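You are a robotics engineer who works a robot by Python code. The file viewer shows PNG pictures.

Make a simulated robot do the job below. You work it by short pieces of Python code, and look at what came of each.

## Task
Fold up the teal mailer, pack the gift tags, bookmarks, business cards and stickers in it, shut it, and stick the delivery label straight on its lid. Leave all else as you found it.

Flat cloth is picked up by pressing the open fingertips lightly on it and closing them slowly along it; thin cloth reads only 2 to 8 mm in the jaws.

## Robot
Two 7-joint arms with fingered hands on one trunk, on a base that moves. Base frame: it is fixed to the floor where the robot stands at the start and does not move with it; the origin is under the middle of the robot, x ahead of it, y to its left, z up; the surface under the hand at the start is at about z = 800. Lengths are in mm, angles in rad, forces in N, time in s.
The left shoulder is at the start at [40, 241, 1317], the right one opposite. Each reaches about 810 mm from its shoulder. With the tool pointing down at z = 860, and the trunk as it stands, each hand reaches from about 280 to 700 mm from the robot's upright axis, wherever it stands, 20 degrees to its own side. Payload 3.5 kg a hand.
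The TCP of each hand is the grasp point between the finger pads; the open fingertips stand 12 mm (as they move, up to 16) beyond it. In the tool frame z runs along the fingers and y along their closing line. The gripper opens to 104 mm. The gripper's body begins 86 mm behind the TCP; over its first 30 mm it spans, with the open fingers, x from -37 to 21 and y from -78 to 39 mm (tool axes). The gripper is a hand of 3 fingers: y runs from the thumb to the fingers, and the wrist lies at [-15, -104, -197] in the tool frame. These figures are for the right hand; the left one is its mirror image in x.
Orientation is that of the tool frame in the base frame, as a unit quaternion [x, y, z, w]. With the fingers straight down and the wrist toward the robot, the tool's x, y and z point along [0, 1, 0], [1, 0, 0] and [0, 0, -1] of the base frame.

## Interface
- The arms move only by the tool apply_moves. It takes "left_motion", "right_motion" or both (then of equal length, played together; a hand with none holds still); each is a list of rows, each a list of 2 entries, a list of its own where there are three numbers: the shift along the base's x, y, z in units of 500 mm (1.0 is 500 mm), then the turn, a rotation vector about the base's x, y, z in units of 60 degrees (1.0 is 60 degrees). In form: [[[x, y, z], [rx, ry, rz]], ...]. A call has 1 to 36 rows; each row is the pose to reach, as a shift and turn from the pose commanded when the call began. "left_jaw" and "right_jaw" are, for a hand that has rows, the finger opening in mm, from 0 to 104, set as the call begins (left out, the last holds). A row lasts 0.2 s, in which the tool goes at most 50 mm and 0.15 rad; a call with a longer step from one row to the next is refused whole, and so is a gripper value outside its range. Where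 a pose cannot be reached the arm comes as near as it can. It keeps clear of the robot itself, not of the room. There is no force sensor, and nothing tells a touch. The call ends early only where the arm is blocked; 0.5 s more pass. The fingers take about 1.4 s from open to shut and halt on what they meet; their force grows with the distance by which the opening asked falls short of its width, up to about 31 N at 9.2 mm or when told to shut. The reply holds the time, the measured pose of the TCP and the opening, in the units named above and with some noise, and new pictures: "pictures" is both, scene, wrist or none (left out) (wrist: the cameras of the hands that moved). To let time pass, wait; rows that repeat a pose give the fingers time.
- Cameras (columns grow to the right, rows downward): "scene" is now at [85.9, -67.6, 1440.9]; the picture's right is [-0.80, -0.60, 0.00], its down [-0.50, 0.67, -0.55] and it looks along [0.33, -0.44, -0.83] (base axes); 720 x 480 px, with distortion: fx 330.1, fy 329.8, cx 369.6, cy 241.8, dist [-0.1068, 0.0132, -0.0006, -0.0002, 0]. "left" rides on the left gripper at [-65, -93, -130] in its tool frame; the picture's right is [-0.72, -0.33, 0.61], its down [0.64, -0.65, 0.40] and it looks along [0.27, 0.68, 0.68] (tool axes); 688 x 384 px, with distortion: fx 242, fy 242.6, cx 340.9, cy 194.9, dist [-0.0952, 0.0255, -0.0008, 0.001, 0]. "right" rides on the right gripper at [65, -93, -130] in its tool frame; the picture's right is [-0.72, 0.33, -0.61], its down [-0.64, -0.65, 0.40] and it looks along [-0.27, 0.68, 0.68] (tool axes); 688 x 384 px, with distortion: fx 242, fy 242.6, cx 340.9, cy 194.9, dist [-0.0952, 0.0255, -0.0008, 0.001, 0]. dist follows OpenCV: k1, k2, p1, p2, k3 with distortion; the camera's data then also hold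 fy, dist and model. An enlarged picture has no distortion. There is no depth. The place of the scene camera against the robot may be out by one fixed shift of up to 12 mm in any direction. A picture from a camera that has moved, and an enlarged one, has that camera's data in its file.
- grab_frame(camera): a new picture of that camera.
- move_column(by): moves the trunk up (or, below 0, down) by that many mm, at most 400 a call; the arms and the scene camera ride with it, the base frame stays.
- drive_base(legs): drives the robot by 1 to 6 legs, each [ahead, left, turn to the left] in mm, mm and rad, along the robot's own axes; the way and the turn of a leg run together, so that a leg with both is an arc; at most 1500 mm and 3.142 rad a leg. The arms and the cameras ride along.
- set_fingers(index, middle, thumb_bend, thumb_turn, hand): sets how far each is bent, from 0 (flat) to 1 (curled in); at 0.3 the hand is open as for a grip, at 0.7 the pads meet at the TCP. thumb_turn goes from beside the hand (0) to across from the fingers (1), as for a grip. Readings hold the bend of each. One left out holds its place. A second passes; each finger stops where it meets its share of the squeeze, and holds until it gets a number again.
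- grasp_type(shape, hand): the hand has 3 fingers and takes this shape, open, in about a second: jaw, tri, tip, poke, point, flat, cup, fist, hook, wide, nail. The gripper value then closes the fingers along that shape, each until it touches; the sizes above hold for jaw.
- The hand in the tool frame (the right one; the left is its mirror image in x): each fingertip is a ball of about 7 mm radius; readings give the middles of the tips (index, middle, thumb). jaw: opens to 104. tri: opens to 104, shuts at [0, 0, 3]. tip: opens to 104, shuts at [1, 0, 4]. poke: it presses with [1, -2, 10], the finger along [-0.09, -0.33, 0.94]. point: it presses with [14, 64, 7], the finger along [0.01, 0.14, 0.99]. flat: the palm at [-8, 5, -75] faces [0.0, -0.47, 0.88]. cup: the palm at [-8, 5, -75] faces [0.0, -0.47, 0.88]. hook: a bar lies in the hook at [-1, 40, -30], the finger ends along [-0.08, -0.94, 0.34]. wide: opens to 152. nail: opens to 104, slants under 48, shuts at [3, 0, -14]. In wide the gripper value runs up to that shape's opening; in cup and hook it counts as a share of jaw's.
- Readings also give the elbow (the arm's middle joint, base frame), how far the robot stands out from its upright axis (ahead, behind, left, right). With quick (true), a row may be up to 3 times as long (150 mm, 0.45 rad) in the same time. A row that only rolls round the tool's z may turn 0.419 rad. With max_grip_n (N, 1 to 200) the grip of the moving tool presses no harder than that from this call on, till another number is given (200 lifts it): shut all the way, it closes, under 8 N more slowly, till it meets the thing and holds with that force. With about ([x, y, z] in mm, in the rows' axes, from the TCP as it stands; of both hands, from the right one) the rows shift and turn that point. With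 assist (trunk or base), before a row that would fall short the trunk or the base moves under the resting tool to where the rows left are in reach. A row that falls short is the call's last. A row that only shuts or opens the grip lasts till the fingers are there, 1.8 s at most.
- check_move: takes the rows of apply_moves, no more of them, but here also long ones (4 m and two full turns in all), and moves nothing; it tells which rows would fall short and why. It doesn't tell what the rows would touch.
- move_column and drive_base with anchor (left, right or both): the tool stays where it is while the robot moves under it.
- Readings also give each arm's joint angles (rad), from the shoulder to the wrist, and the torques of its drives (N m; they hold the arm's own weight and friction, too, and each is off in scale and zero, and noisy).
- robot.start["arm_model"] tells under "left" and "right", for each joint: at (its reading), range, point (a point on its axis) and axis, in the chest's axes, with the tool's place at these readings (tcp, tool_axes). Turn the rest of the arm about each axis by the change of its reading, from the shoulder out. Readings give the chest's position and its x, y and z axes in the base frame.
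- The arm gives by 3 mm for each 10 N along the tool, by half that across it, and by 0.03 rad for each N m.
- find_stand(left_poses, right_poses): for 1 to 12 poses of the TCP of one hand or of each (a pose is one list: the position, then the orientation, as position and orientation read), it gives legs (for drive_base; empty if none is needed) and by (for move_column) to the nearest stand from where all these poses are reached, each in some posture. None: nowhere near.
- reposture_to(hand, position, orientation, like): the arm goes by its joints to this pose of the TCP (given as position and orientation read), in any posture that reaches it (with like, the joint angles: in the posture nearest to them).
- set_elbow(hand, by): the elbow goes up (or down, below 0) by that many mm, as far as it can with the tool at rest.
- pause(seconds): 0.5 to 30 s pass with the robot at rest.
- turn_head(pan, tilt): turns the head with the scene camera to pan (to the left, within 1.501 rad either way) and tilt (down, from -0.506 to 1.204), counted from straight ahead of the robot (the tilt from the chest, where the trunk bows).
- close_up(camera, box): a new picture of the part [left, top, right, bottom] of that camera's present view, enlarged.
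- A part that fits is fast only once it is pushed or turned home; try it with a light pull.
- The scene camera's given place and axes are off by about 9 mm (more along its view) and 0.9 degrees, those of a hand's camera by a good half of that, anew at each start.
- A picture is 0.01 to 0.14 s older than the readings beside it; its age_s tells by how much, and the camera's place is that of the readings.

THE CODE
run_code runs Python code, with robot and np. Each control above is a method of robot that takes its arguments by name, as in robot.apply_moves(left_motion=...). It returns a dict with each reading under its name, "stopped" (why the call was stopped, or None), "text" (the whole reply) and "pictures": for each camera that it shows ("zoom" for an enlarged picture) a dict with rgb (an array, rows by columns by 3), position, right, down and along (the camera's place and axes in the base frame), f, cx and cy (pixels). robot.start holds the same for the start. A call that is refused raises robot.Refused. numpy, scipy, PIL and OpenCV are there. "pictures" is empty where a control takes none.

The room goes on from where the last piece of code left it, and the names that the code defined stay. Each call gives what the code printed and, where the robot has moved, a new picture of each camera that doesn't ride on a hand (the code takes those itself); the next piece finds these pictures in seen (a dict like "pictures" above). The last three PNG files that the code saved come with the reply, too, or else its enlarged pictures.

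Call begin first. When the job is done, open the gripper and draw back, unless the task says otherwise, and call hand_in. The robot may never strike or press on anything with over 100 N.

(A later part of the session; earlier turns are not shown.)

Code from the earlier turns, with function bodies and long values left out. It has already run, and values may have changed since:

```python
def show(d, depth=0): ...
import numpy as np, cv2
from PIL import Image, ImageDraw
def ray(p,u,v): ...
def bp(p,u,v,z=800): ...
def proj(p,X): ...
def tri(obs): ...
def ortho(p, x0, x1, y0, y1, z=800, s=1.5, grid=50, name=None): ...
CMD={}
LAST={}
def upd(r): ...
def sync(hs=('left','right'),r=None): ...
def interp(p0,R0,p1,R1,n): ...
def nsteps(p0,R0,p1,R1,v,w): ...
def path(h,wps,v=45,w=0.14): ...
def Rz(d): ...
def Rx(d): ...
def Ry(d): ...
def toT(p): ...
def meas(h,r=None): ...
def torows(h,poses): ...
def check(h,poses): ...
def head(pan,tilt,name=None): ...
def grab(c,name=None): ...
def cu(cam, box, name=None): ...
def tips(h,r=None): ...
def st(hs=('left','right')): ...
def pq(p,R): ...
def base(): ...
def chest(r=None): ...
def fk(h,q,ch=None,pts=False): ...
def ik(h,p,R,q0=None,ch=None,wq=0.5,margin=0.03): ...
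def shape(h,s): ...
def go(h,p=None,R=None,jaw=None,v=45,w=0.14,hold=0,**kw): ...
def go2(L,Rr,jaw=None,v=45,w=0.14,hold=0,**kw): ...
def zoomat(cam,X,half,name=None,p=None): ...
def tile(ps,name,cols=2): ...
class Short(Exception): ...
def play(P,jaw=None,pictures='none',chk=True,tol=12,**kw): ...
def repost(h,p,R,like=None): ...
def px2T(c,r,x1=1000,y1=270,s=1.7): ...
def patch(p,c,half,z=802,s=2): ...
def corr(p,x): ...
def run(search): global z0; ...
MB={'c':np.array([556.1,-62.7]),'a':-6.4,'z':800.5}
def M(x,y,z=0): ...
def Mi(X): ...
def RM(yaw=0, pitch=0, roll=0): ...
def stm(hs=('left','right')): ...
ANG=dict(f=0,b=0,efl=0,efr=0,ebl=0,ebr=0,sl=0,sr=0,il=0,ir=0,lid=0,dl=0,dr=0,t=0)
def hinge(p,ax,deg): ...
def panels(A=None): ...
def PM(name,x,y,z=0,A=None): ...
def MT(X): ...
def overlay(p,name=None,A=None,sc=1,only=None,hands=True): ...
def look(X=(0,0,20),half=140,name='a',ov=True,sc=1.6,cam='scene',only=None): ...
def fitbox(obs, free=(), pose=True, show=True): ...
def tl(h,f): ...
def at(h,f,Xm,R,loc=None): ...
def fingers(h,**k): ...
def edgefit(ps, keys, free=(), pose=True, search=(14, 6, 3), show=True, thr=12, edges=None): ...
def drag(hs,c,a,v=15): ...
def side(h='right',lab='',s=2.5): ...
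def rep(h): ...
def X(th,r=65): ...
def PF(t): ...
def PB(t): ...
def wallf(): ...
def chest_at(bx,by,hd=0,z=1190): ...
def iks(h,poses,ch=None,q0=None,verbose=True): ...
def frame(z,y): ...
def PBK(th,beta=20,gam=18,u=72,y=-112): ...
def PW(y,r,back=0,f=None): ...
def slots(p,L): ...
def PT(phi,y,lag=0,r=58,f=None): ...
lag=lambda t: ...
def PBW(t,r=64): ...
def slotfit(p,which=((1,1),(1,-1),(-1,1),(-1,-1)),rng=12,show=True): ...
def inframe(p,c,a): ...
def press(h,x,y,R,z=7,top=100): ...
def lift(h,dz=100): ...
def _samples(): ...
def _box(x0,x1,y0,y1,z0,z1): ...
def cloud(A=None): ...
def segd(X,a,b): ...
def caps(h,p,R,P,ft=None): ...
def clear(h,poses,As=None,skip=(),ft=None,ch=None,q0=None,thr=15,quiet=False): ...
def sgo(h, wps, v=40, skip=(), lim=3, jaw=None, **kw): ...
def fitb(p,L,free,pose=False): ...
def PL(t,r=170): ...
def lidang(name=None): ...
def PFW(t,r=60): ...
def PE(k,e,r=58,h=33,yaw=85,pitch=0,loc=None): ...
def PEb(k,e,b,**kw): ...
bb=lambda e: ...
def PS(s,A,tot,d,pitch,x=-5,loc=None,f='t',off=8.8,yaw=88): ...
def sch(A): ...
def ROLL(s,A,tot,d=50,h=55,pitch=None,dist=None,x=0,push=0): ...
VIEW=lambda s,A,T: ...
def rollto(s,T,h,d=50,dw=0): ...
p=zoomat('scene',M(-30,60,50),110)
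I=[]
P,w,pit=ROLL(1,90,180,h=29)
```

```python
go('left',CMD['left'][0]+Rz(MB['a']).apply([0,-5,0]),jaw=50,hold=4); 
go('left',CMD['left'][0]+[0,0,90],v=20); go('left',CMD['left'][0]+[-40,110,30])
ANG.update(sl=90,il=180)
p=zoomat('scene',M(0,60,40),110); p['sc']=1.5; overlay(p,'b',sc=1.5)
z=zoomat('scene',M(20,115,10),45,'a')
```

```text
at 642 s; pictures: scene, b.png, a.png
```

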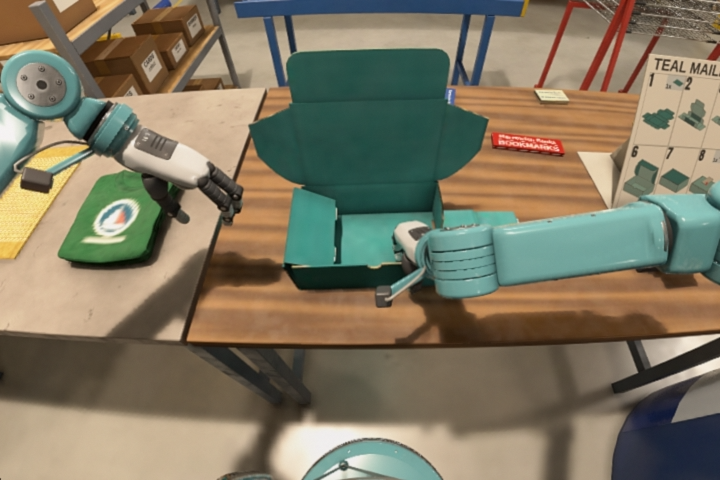

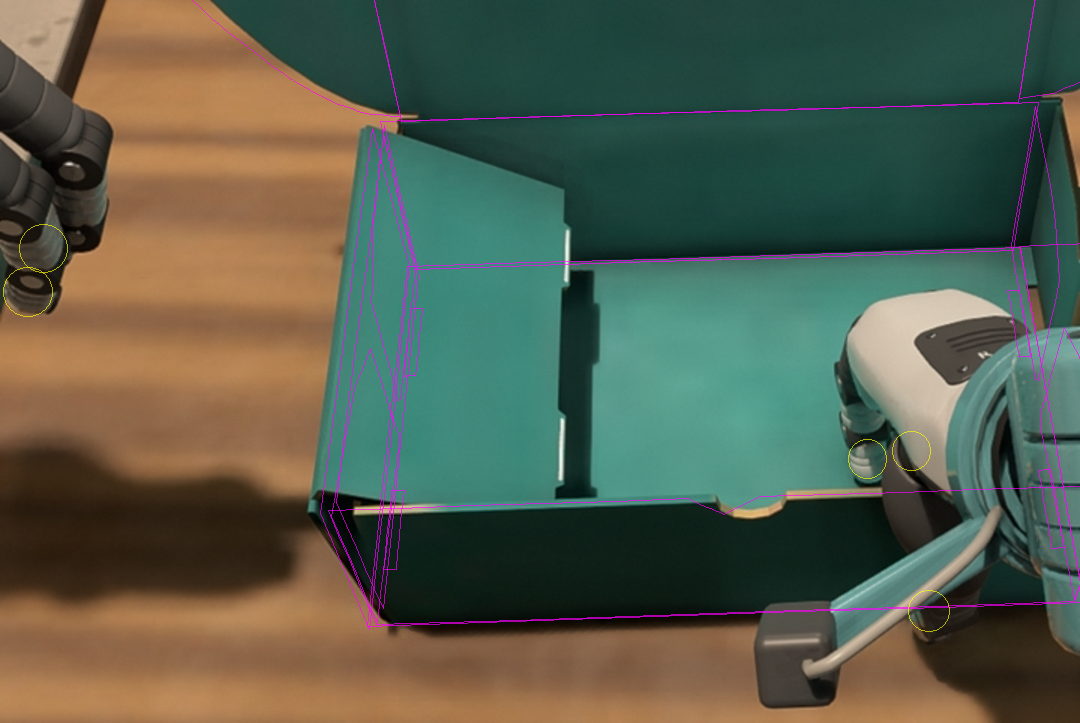

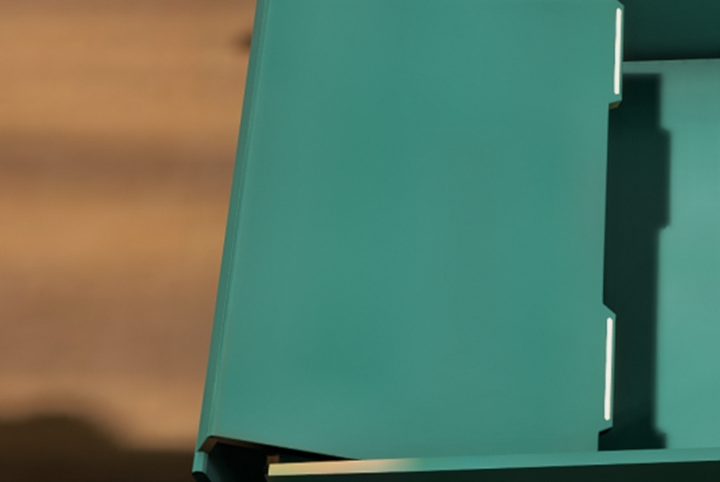

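```python
ANG.update(sl=82,il=130)
fitb(p,[(565,190,'il',75,286),(718,496,'f',-159,11),(787,490,'f',-159,-11),(1060,99,'b',158,-122),(1032,247,'base',81,-121),(354,506,'f',-159,122),(398,121,'b',158,122),(309,511,'sl',-82,203.5)],['il','sl','b','f'],pose=True)
q=I[3]; overlay(q,'a',A={'sl':90,'il':180},sc=2,hands=False,only=['il','base','sl'])
Image.fromarray(q['rgb'][250:460,280:480]).resize((1000,1050),Image.BICUBIC).save('b.png')
```

```text
box [486.3 -80. ] 1.44 {'il': 123.8, 'sl': 80.8, 'b': 85.3, 'f': 89.9} res mm [0.6 1.  0.6 0.4 1.4 0.6 1.6 0.9]
at 642 s; pictures: a.png, b.png
```

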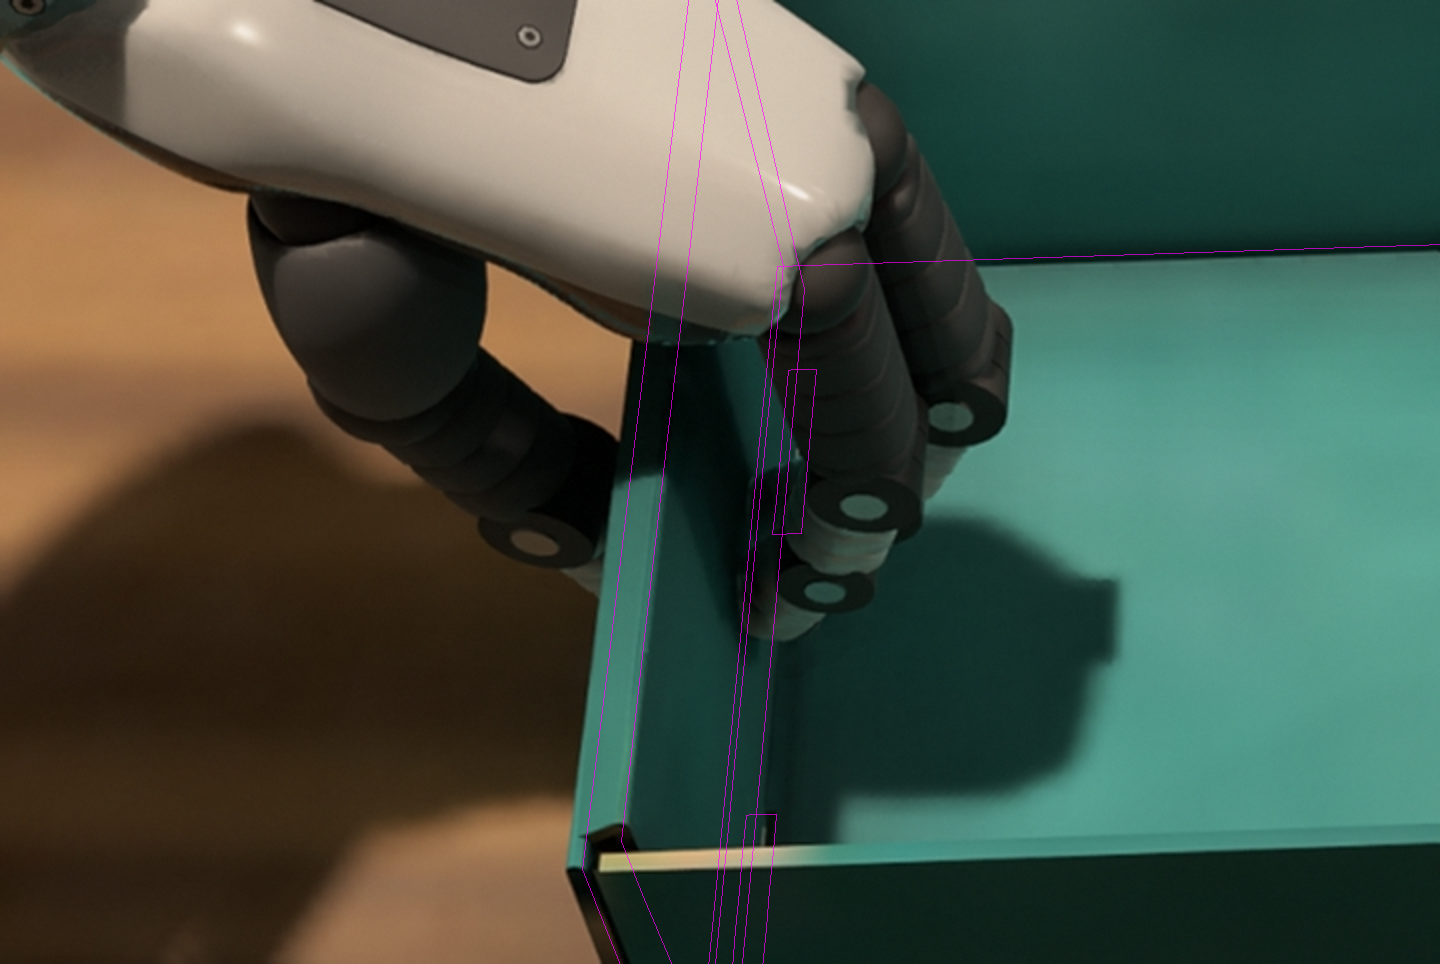

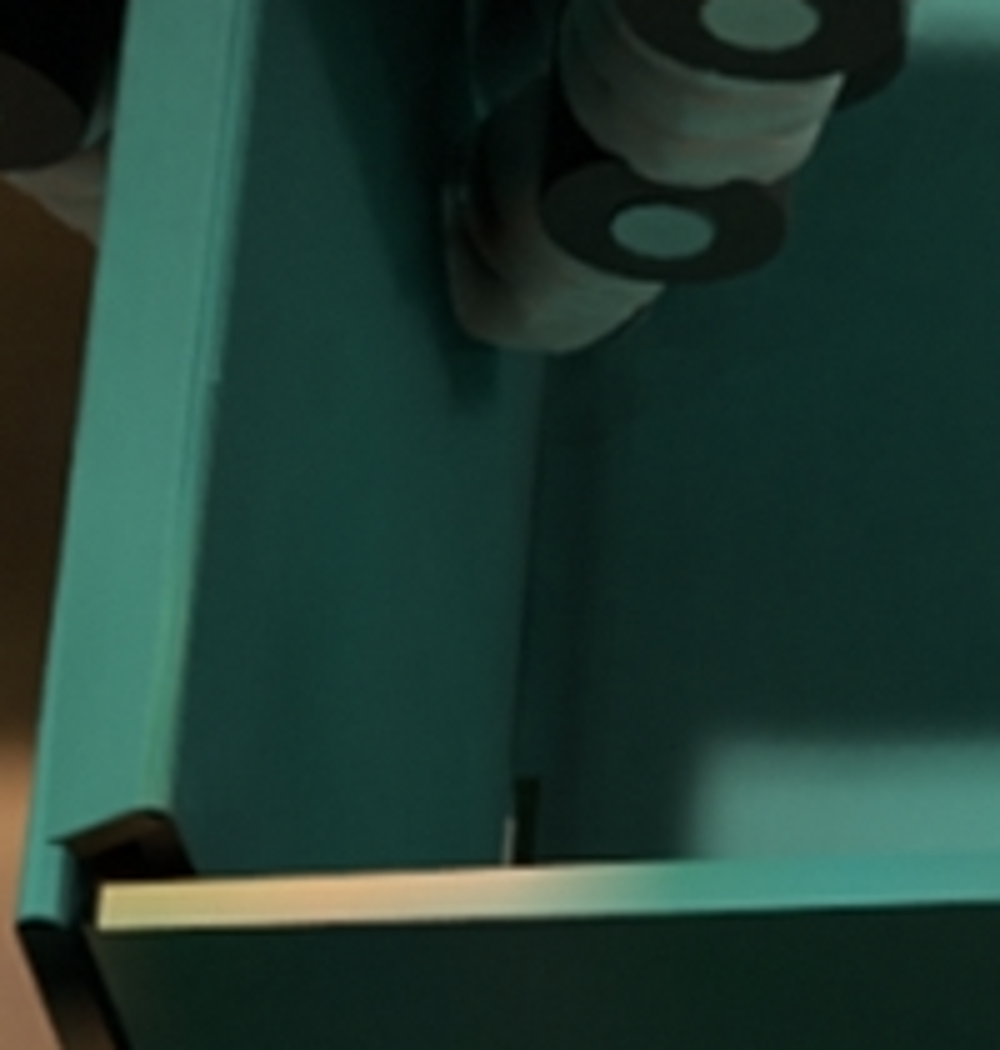

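```python
P,w,pit=ROLL(1,81,124,h=50); print(w,pit)
sgo('left',[(P[0]+[0,0,60],P[1]),(P[0]+[0,0,6],P[1])],jaw=w+6,v=25,lim=0)
P,w,pit=ROLL(1,90,128,h=49); go('left',*P,jaw=w,v=3); rep('left')
for T,h in((140,45),(150,40),(160,36),(170,32)): rollto(1,T,h)
P,w,pit=ROLL(1,90,180,h=29); go('left',*P,jaw=0,v=3,w=0.05,hold=3); print(LAST['left_grip_width']); rep('left')
I=[zoomat('scene',M(-30,118,50),45),zoomat('left',M(-75,122,75),50)]
go('left',jaw=0,hold=3,max_grip_n=9); print(LAST['left_grip_width']); rep('left')
go('left',CMD['left'][0]+[0,0,-5],v=1.5); print(LAST['left_grip_width']); rep('left')
I+=[zoomat('scene',M(-30,118,50),45),zoomat('left',M(-75,122,75),50)]; tile(I,'a')
```

```text
46.059689125527306 18.574270196570414
l [[-6.7, 75.9, 56.0], [10.7, 76.7, 56.5], [-0.9, 137.3, 48.0]] err [-0.5  1.   1.1] [13.49, 2.4, 3.82, 3.68, 0.16, 0.26, 0.32] [0.53, 0.53, 0.53, 1.0]
140 38.0 24.0 l [[-5.5, 90.9, 48.5], [10.3, 89.6, 48.8], [-0.6, 122.2, 48.9]] err [-0.8 -0.1  1.7] [13.07, 1.43, 4.38, 2.97, 0.31, 0.21, 0.27] [0.64, 0.63, 0.61, 1.0]
150 31.7 30.1 l [[-4.6, 89.1, 39.9], [11.8, 88.4, 40.1], [0.8, 129.1, 40.5]] err [ 0.1 -0.1  0.1] [12.35, 2.73, 4.11, 2.63, 0.11, 0.14, 0.2] [0.6, 0.6, 0.59, 1.0]
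160 24.5 20.9 l [[-5.4, 101.5, 37.1], [11.8, 99.4, 36.4], [-1.4, 122.5, 40.1]] err [0.5 2.1 0.8] [14.06, 1.5, 3.71, 3.47, 0.26, 0.36, 0.37] [0.66, 0.65, 0.65, 1.0]
170 16.5 17.5 l [[-5.9, 101.4, 31.8], [11.3, 100.6, 32.2], [0.6, 126.8, 35.7]] err [ 0.1 -0.8  2. ] [12.91, 3.58, 2.7, 1.91, -0.26, -0.32, 0.32] [0.63, 0.63, 0.65, 1.0]
9.1
l [[-2.6, 106.1, 28.5], [9.4, 105.3, 29.6], [-0.6, 122.3, 31.6]] err [-1.2 -1.2  1.5] [14.17, 4.1, 4.64, 1.67, -0.51, 0.09, 0.18] [0.64, 0.64, 0.72, 1.0]
10.5
l [[-7.1, 105.1, 29.4], [10.2, 104.6, 29.0], [-0.8, 125.5, 31.2]] err [-0.7 -0.5  2.1] [12.97, 4.13, 3.63, 1.66, -0.23, -0.25, 0.23] [0.63, 0.63, 0.72, 1.0]
11.2
l [[-6.9, 106.3, 27.6], [9.8, 104.8, 29.0], [-1.2, 124.1, 30.6]] err [-0.9 -1.6  5.3] [10.16, 3.94, 1.82, 0.86, -0.71, -0.35, 0.11] [0.63, 0.64, 0.73, 1.0]
at 654 s; pictures: scene, a.png
```

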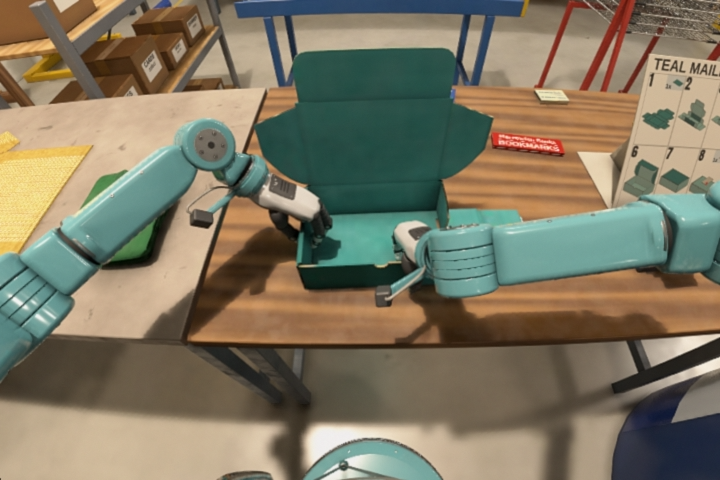

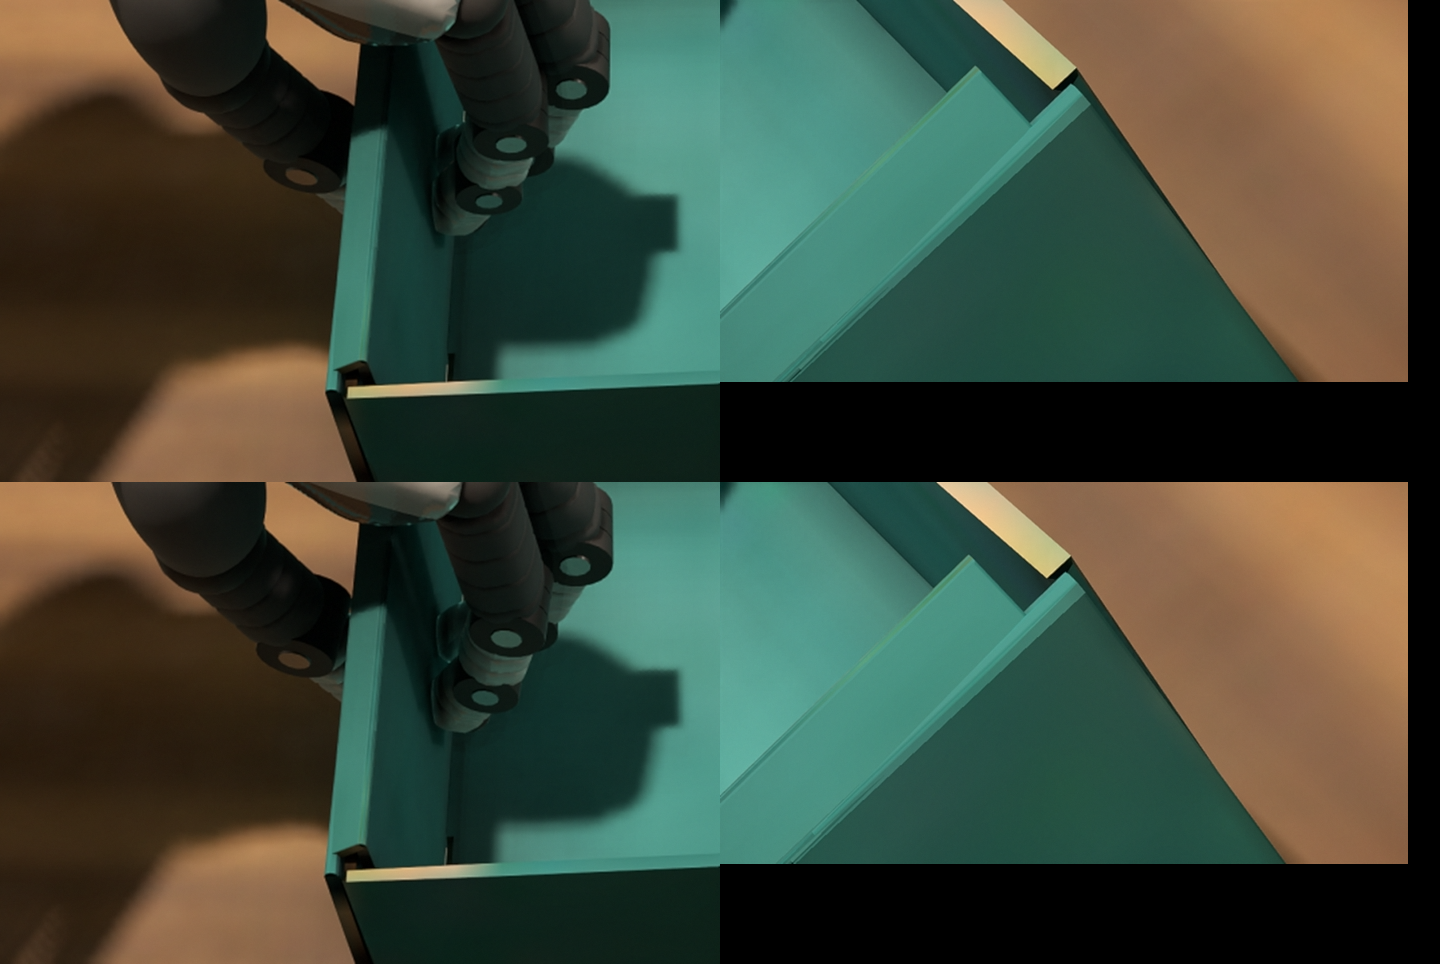

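```python
import inspect
st(); stm()
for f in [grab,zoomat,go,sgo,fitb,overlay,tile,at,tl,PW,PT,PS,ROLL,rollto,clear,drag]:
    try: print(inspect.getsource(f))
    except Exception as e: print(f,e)
```

```text
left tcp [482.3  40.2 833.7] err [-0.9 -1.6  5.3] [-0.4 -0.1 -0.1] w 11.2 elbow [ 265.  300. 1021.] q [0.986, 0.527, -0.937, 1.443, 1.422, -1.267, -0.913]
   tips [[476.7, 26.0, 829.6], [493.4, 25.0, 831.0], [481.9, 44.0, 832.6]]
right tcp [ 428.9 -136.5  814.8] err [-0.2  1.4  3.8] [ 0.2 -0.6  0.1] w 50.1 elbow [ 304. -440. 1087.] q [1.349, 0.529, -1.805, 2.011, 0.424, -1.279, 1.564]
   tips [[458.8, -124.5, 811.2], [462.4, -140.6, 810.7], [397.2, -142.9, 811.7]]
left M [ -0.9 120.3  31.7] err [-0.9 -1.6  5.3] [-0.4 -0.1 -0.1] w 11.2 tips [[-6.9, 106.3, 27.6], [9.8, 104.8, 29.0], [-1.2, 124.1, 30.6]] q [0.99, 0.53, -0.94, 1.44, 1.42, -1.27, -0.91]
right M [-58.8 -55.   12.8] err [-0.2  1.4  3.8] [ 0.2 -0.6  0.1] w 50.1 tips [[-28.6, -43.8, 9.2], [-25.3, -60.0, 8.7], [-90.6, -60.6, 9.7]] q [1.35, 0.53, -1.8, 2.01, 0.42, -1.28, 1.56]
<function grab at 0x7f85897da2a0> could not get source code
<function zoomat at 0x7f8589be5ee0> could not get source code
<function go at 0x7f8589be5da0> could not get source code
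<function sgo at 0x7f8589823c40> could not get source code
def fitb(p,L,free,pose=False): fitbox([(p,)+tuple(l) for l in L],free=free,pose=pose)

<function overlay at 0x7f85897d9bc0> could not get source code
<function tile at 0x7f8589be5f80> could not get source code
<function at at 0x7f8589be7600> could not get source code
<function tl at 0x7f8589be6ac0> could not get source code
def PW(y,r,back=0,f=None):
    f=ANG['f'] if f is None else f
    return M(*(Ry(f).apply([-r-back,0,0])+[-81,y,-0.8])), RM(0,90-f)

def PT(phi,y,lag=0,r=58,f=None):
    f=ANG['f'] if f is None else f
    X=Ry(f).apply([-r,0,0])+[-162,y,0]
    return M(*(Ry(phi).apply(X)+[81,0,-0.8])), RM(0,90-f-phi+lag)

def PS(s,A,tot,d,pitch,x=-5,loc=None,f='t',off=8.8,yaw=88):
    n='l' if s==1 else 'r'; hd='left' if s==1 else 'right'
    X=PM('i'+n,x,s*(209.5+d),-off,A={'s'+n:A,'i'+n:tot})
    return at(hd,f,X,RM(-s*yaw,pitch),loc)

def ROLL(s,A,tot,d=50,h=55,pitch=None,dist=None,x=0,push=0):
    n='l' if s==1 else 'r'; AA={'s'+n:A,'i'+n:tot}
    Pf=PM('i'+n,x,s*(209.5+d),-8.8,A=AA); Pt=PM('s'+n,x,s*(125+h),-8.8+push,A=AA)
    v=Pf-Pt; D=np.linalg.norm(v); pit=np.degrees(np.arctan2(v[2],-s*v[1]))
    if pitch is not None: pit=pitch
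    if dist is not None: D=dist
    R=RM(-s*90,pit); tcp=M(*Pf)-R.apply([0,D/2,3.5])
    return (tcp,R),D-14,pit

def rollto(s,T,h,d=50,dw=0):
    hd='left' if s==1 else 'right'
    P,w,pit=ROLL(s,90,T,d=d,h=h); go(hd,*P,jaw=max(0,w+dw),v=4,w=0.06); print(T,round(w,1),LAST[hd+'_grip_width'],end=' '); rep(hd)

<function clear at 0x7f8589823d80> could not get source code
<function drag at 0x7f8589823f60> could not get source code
at 654 s; pictures: none, as the robot has not moved
```

```python
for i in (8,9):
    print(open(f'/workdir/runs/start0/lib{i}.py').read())
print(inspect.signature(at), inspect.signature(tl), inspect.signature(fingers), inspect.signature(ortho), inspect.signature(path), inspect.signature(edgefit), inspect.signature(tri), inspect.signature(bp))
ps=grab('scene','a'); pl=grab('left'); pr=grab('right')
tile([pl,pr],'b',cols=1)
z=zoomat('scene',M(0,90,50),90,'c')
```

```text
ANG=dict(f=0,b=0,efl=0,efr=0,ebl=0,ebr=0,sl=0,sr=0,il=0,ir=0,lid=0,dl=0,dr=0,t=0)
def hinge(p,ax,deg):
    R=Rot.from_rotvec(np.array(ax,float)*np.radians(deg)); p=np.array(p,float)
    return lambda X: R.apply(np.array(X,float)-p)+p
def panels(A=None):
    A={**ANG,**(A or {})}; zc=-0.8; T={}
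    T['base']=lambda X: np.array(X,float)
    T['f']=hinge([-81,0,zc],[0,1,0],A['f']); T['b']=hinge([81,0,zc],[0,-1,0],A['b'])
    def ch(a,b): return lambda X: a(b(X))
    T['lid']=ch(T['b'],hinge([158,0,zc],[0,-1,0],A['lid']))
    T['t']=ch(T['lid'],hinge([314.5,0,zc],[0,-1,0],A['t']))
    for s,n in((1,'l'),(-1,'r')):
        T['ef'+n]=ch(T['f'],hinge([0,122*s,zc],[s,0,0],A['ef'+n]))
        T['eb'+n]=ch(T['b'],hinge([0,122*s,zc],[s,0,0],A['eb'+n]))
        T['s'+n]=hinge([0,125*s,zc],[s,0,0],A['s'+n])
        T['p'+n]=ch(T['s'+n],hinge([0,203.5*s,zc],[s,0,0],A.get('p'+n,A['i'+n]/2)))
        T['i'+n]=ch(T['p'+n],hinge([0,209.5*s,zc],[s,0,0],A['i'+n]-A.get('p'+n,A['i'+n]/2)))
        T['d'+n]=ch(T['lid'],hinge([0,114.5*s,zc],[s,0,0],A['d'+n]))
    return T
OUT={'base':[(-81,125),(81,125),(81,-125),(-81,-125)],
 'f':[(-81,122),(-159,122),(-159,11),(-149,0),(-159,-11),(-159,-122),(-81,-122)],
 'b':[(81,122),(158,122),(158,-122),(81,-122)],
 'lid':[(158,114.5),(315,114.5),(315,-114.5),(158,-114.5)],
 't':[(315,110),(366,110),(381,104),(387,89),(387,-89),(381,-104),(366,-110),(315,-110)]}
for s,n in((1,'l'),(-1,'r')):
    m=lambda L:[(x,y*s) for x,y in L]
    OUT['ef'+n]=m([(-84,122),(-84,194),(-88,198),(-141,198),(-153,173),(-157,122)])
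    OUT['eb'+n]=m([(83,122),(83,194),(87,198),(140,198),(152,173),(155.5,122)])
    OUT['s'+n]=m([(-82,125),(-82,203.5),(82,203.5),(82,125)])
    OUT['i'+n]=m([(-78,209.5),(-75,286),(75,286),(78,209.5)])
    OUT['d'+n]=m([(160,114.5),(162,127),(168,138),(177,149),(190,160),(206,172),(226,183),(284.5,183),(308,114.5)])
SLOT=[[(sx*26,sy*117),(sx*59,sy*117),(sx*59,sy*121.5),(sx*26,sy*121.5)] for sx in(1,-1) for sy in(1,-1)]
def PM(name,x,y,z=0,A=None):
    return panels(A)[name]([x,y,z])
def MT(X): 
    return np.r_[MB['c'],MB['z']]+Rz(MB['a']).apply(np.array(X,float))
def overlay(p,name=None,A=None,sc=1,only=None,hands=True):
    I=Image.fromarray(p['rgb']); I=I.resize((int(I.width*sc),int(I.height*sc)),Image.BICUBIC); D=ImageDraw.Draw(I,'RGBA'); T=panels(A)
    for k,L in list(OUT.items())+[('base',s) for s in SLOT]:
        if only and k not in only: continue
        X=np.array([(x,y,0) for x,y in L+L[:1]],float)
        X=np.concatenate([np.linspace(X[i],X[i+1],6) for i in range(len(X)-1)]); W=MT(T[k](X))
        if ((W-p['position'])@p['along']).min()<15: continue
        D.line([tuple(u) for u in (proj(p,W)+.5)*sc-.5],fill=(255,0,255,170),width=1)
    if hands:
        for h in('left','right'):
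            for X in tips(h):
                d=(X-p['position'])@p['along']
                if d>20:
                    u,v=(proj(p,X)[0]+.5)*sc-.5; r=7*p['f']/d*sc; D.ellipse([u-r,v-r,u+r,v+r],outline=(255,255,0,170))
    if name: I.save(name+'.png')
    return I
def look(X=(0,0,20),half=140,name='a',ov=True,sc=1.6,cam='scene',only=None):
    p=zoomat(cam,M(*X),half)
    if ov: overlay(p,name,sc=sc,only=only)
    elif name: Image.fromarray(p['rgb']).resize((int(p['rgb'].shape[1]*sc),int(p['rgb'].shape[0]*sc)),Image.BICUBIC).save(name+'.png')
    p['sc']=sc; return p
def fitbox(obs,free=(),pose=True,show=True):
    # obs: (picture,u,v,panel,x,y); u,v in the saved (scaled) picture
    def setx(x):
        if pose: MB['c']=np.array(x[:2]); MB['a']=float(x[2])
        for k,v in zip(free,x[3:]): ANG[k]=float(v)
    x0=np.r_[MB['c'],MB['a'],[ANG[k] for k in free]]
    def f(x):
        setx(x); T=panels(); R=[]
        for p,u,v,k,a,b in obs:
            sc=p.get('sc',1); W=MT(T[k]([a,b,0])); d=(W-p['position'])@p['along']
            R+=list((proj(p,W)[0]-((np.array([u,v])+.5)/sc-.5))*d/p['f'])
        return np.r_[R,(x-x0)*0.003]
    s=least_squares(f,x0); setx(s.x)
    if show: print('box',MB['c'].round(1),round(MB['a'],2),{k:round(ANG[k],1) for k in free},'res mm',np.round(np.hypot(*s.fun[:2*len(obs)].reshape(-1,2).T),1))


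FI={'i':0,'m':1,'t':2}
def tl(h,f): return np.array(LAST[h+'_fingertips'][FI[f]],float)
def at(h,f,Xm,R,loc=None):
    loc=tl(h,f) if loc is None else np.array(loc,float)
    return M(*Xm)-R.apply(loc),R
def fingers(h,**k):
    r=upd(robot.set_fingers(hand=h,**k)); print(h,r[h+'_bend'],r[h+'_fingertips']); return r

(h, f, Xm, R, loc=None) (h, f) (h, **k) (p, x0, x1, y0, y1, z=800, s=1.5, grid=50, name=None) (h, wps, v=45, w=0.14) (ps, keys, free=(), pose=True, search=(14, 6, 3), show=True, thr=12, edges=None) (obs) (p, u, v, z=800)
at 654 s; pictures: a.png, b.png, c.png
```

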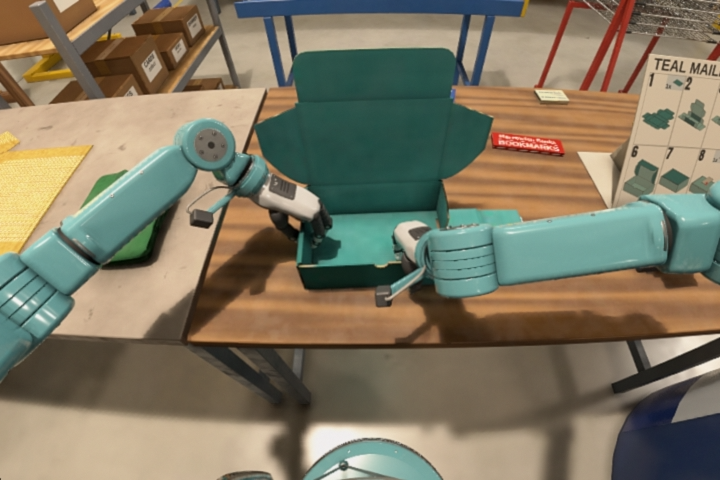

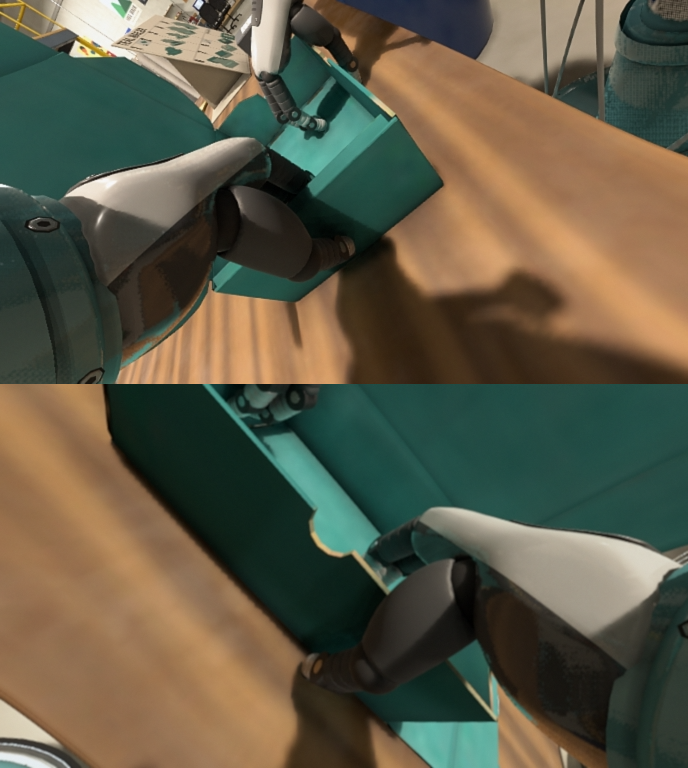

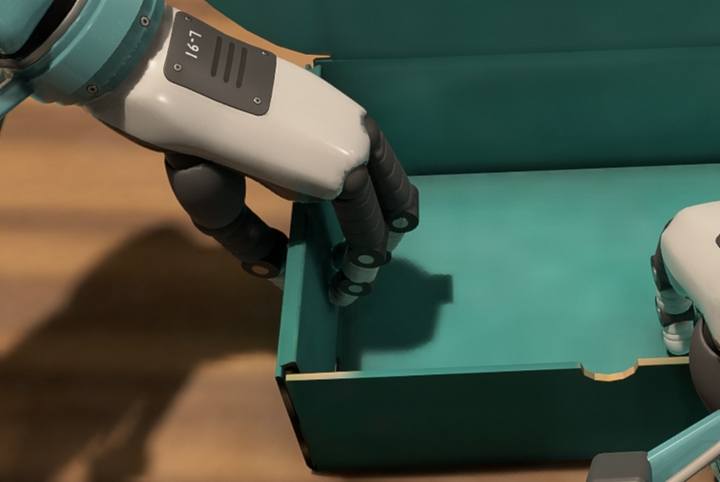

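```python
z1=zoomat('scene',M(-60,105,40),30); z2=zoomat('scene',M(70,105,70),30)
z3=cu('left',[330,80,450,147]); z4=cu('left',[190,250,310,317])
tile([z1,z2,z3,z4],'a')
```

```text
at 654 s; pictures: a.png
```

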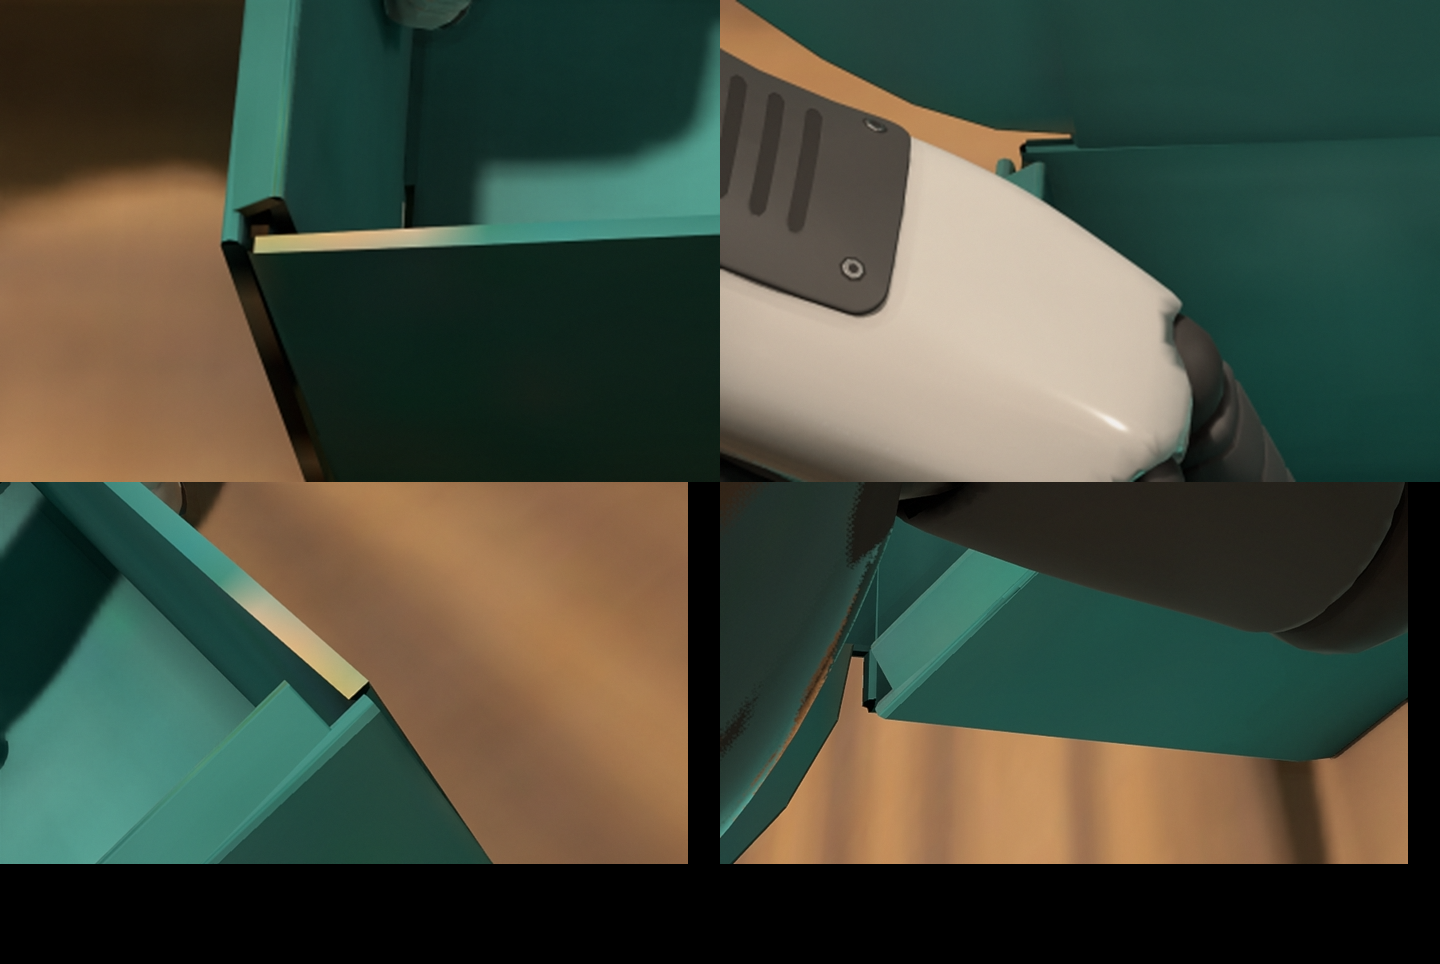

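```python
ANG.update(f=90,sl=90,il=180); ANG['pl']=60
p=zoomat('scene',M(0,90,50),90); p['sc']=1
fitb(p,[(287,377,'f',-159,122),(581,366,'f',-159,11),(637,361,'f',-159,-11),(318,60,'b',158,122),(312,470,'base',-81,125),(279,377,'sl',-82,203.5)],free=('f','b','sl'),pose=True)
I1=overlay(p,None,sc=1.5)
pl=grab('left'); I2=overlay(pl,None,sc=1.5)
tile([I1,I2],'a',cols=1)
stm()
```

```text
box [487.  -89.4] 1.83 {'f': 89.1, 'b': 85.2, 'sl': 89.7} res mm [0.2 0.6 0.6 0.1 0.5 0.2]
left M [ -0.5 129.7  31.7] err [-0.9 -1.6  5.3] [-0.4 -0.1 -0.1] w 11.2 tips [[-6.7, 115.7, 27.6], [10.0, 114.1, 29.0], [-0.8, 133.5, 30.6]] q [0.99, 0.53, -0.94, 1.44, 1.42, -1.27, -0.91]
right M [-59.6 -45.2  12.8] err [-0.2  1.4  3.8] [ 0.2 -0.6  0.1] w 50.1 tips [[-29.3, -34.2, 9.2], [-26.2, -50.4, 8.7], [-91.5, -50.6, 9.7]] q [1.35, 0.53, -1.8, 2.01, 0.42, -1.28, 1.56]
at 654 s; pictures: a.png
```

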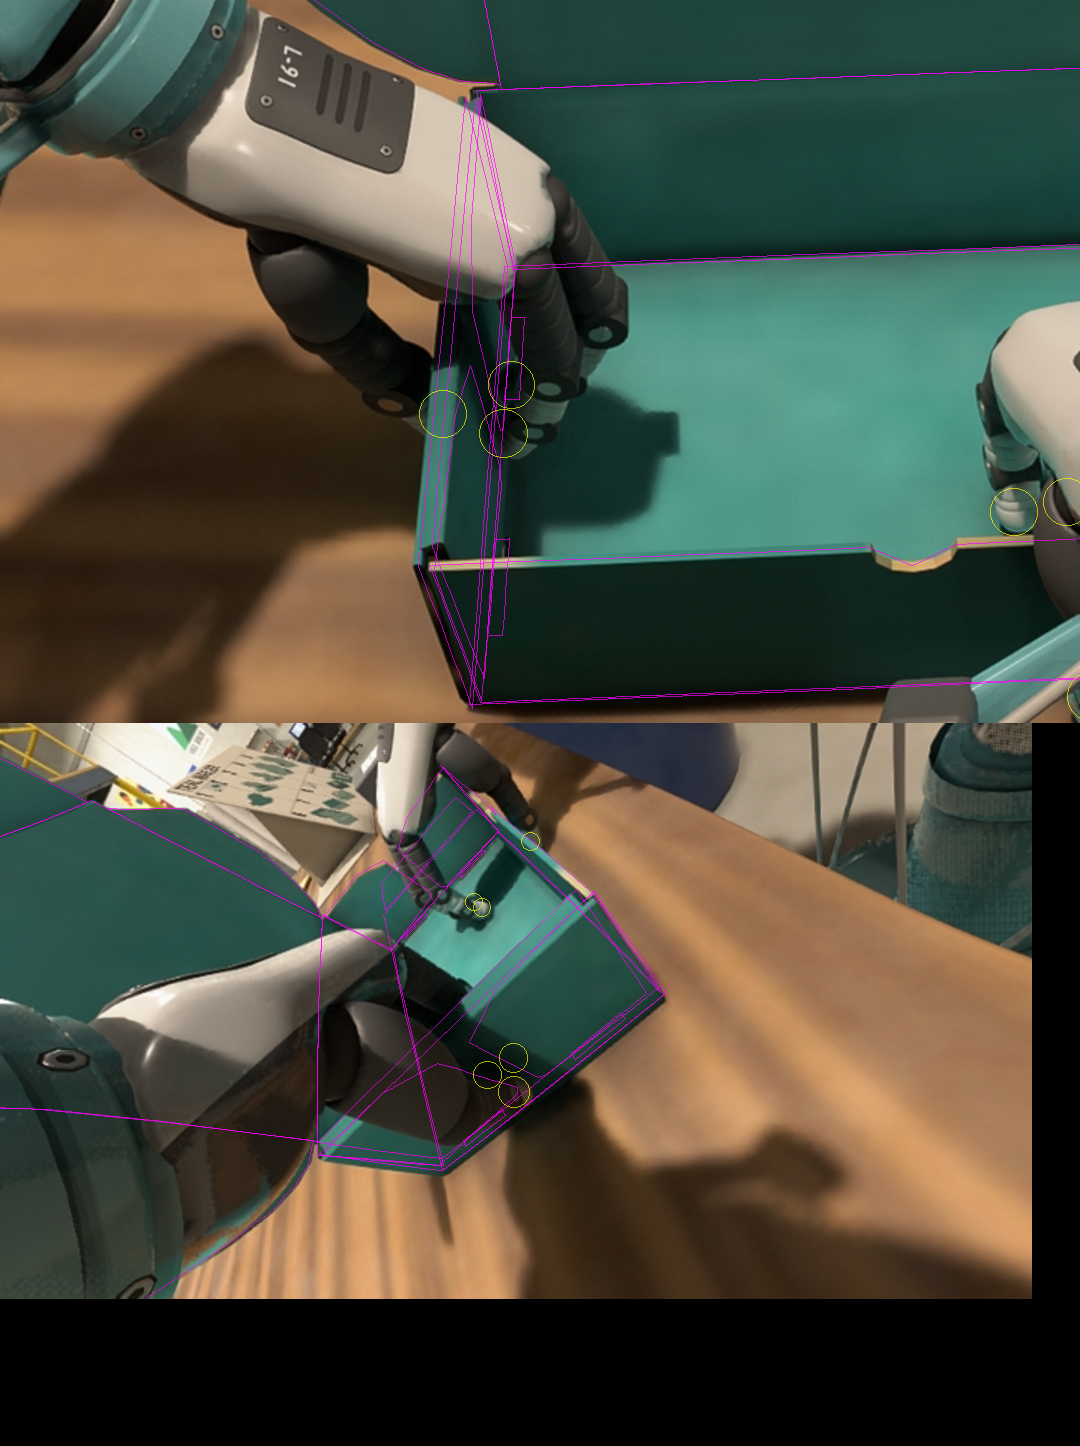

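```python
def tri2(obs):
    A=np.zeros((3,3)); b=np.zeros(3); D=[]
    for p,u,v in obs:
        d=bp(p,u,v,z=p['position'][2]-100); d=np.array(d,float).ravel()
        if len(d)==2: d=np.r_[d,p['position'][2]-100]
        d=d-p['position']; d/=np.linalg.norm(d); P=np.eye(3)-np.outer(d,d); A+=P; b+=P@p['position']; D.append((P,p['position']))
    X=np.linalg.solve(A,b); return X,max(np.linalg.norm(P@(X-c)) for P,c in D)
for nm,a,b in (('spine inner',(283,197),(287,200)),('spine outer',(238,208),(331,245)),('front wall corner in',(254,238),(350,216)),('outer wall top',(226,243),(378,226))):
    X,e=tri2([(z1,)+a,(z3,)+b]); print(nm,Mi(X).round(1),round(e,1))
for yaw,pit in ((90,0),(90,15),(70,10),(50,10)):
    P=at('right','i',(-55,120,88),RM(yaw,pit),[1,-2,3])
    print(yaw,pit); iks('right',[P])
```

```text
spine inner [-76.1 118.7  78.9] 0.1
spine outer [-76.1 124.8  76.5] 0.2
front wall corner in [-79.5 122.6  75.3] 0.1
outer wall top [-80.3 126.1  75.3] 0.1
90 0
r e 0.0 margin 0.54 j2 [ 1.29  0.14 -1.33  1.43  1.39 -1.08 -0.43] elb [ 328. -326. 1072.] wr [ 448.  -73. 1090.]
90 15
r e 0.0 margin 0.65 j2 [ 1.13  0.25 -1.2   1.51  1.47 -0.92 -0.62] elb [ 305. -360. 1033.] wr [ 449. -121. 1057.]
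70 10
r e 0.0 margin 0.67 j2 [ 1.63  0.26 -1.87  1.7   1.1  -0.48  0.45] elb [ 346. -365. 1157.] wr [ 401. -105. 1069.]
50 10
r e 0.0 margin 0.65 j2 [ 1.56  0.25 -1.81  1.83  0.63 -0.81  1.09] elb [ 344. -359. 1138.] wr [ 357.  -88. 1069.]
at 654 s; pictures: none, as the robot has not moved
```

```python
go('right',CMD['right'][0]+[0,0,10],v=4)
go('right',CMD['right'][0]+[-6,0,30],v=10)
go('right',CMD['right'][0]+[0,0,110],v=30)
shape('right','poke'); print(LAST['right_fingertips'])
R=RM(90,12)
P=at('right','i',(-60,60,150),R)
sgo('right',[P],v=30)
st(['right'])
z1=zoomat('scene',M(-60,105,40),30); z3=cu('left',[330,80,450,147]); pl=grab('left'); pr=grab('right')
tile([z1,z3,pl,pr],'a')
```

```text
[[2.6, 6.3, 5.2], [-9.0, -3.9, -41.4], [10.1, 2.0, -38.8]]
right tcp [427.7 -39.2 955.7] err [-0.2 -0.7 -0.1] [ 0.1  0.2 -0.2] w 0.3 elbow [ 326. -433. 1146.] q [1.553, 0.503, -1.569, 1.716, 1.857, -0.745, -0.579]
   tips [[424.6, -37.0, 953.1], [437.7, -52.6, 1000.5], [421.9, -50.7, 995.4]]
at 661 s; pictures: scene, a.png
```

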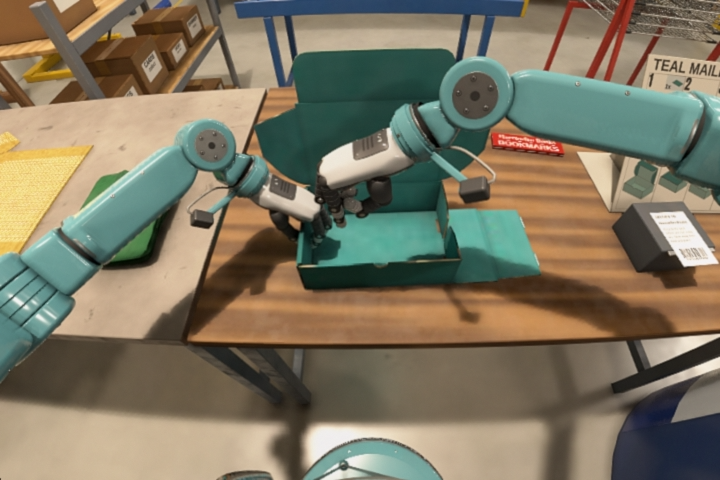

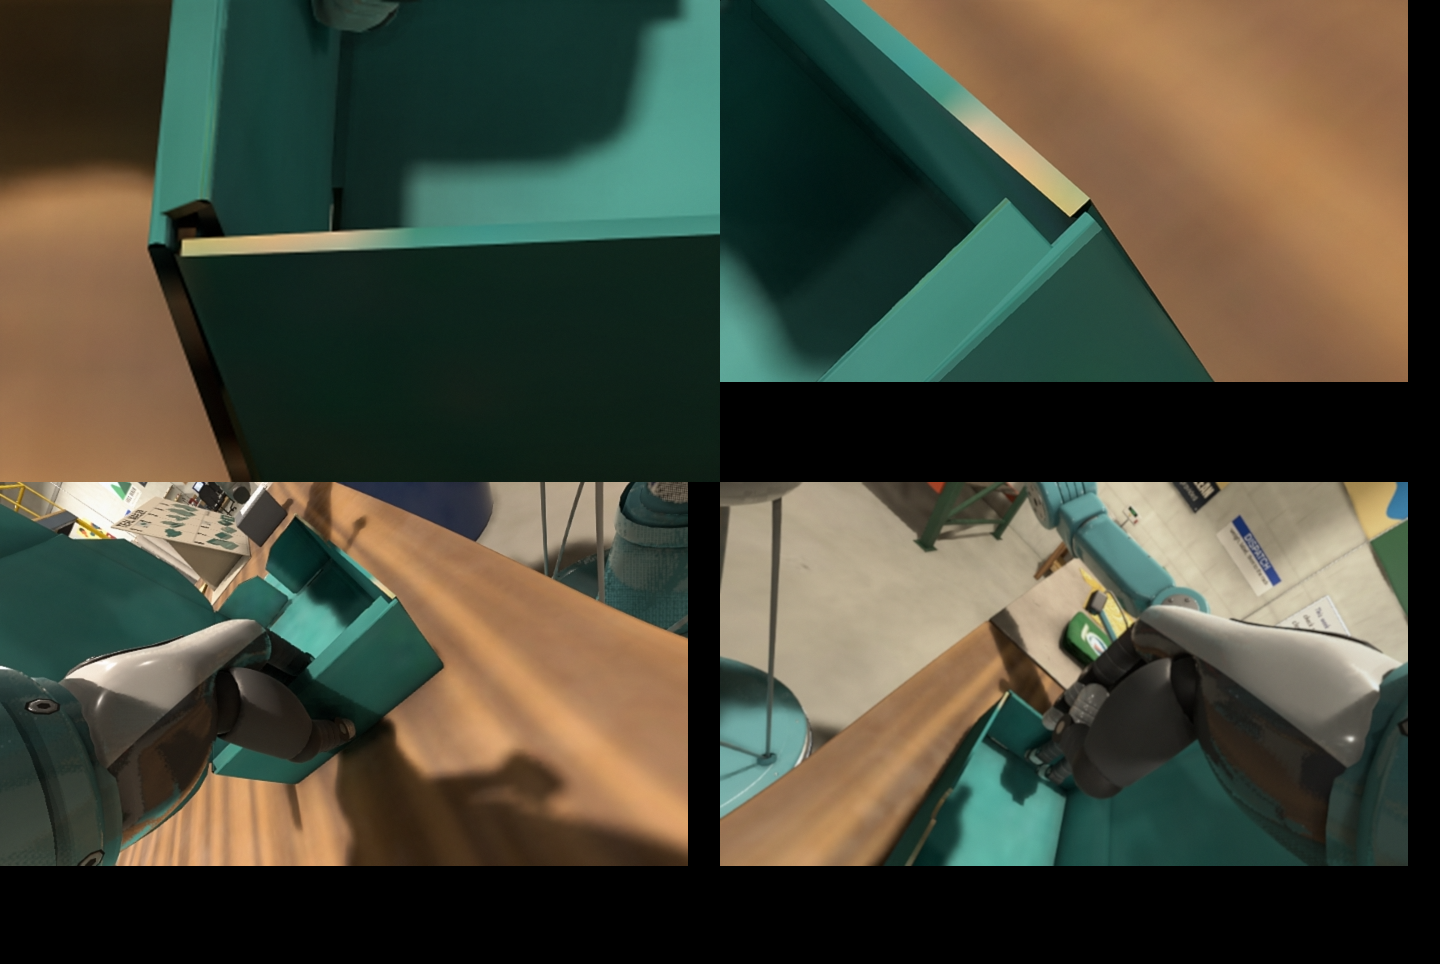

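```python
print(LAST['right_fingertips'],LAST['right_bend'])
R=RM(90,12)
sgo('right',[at('right','i',(-60,119.5,125),R)],v=25)
go('right',*at('right','i',(-60,119.5,95),R),v=10)
rep('right'); rep('left')
z1=zoomat('scene',M(-60,115,70),30); z3=zoomat('left',M(-60,120,85),70); z4=zoomat('right',M(-60,120,85),70)
tile([overlay(z,only=('pl','f')) for z in (z1,z3,z4)],'a')
```

```text
[[3.1, 1.7, 3.0], [-9.4, -4.0, -46.7], [6.3, -2.7, -41.2]] [0.71, 0.93, 1.0, 1.0]
r [[-61.2, 121.2, 94.8], [-48.7, 105.1, 142.2], [-64.4, 107.7, 137.1]] err [-1.2  1.7 -0.2] [9.93, -0.49, 5.69, 1.64, 0.19, 0.56, 0.05] [0.71, 0.93, 1.0, 1.0]
l [[-6.5, 115.5, 27.3], [11.0, 113.8, 27.1], [-0.6, 134.0, 29.6]] err [-0.7 -1.8  5. ] [10.04, 3.94, 2.05, 0.84, -0.67, -0.18, 0.12] [0.64, 0.63, 0.72, 1.0]
at 663 s; pictures: scene, a.png
```

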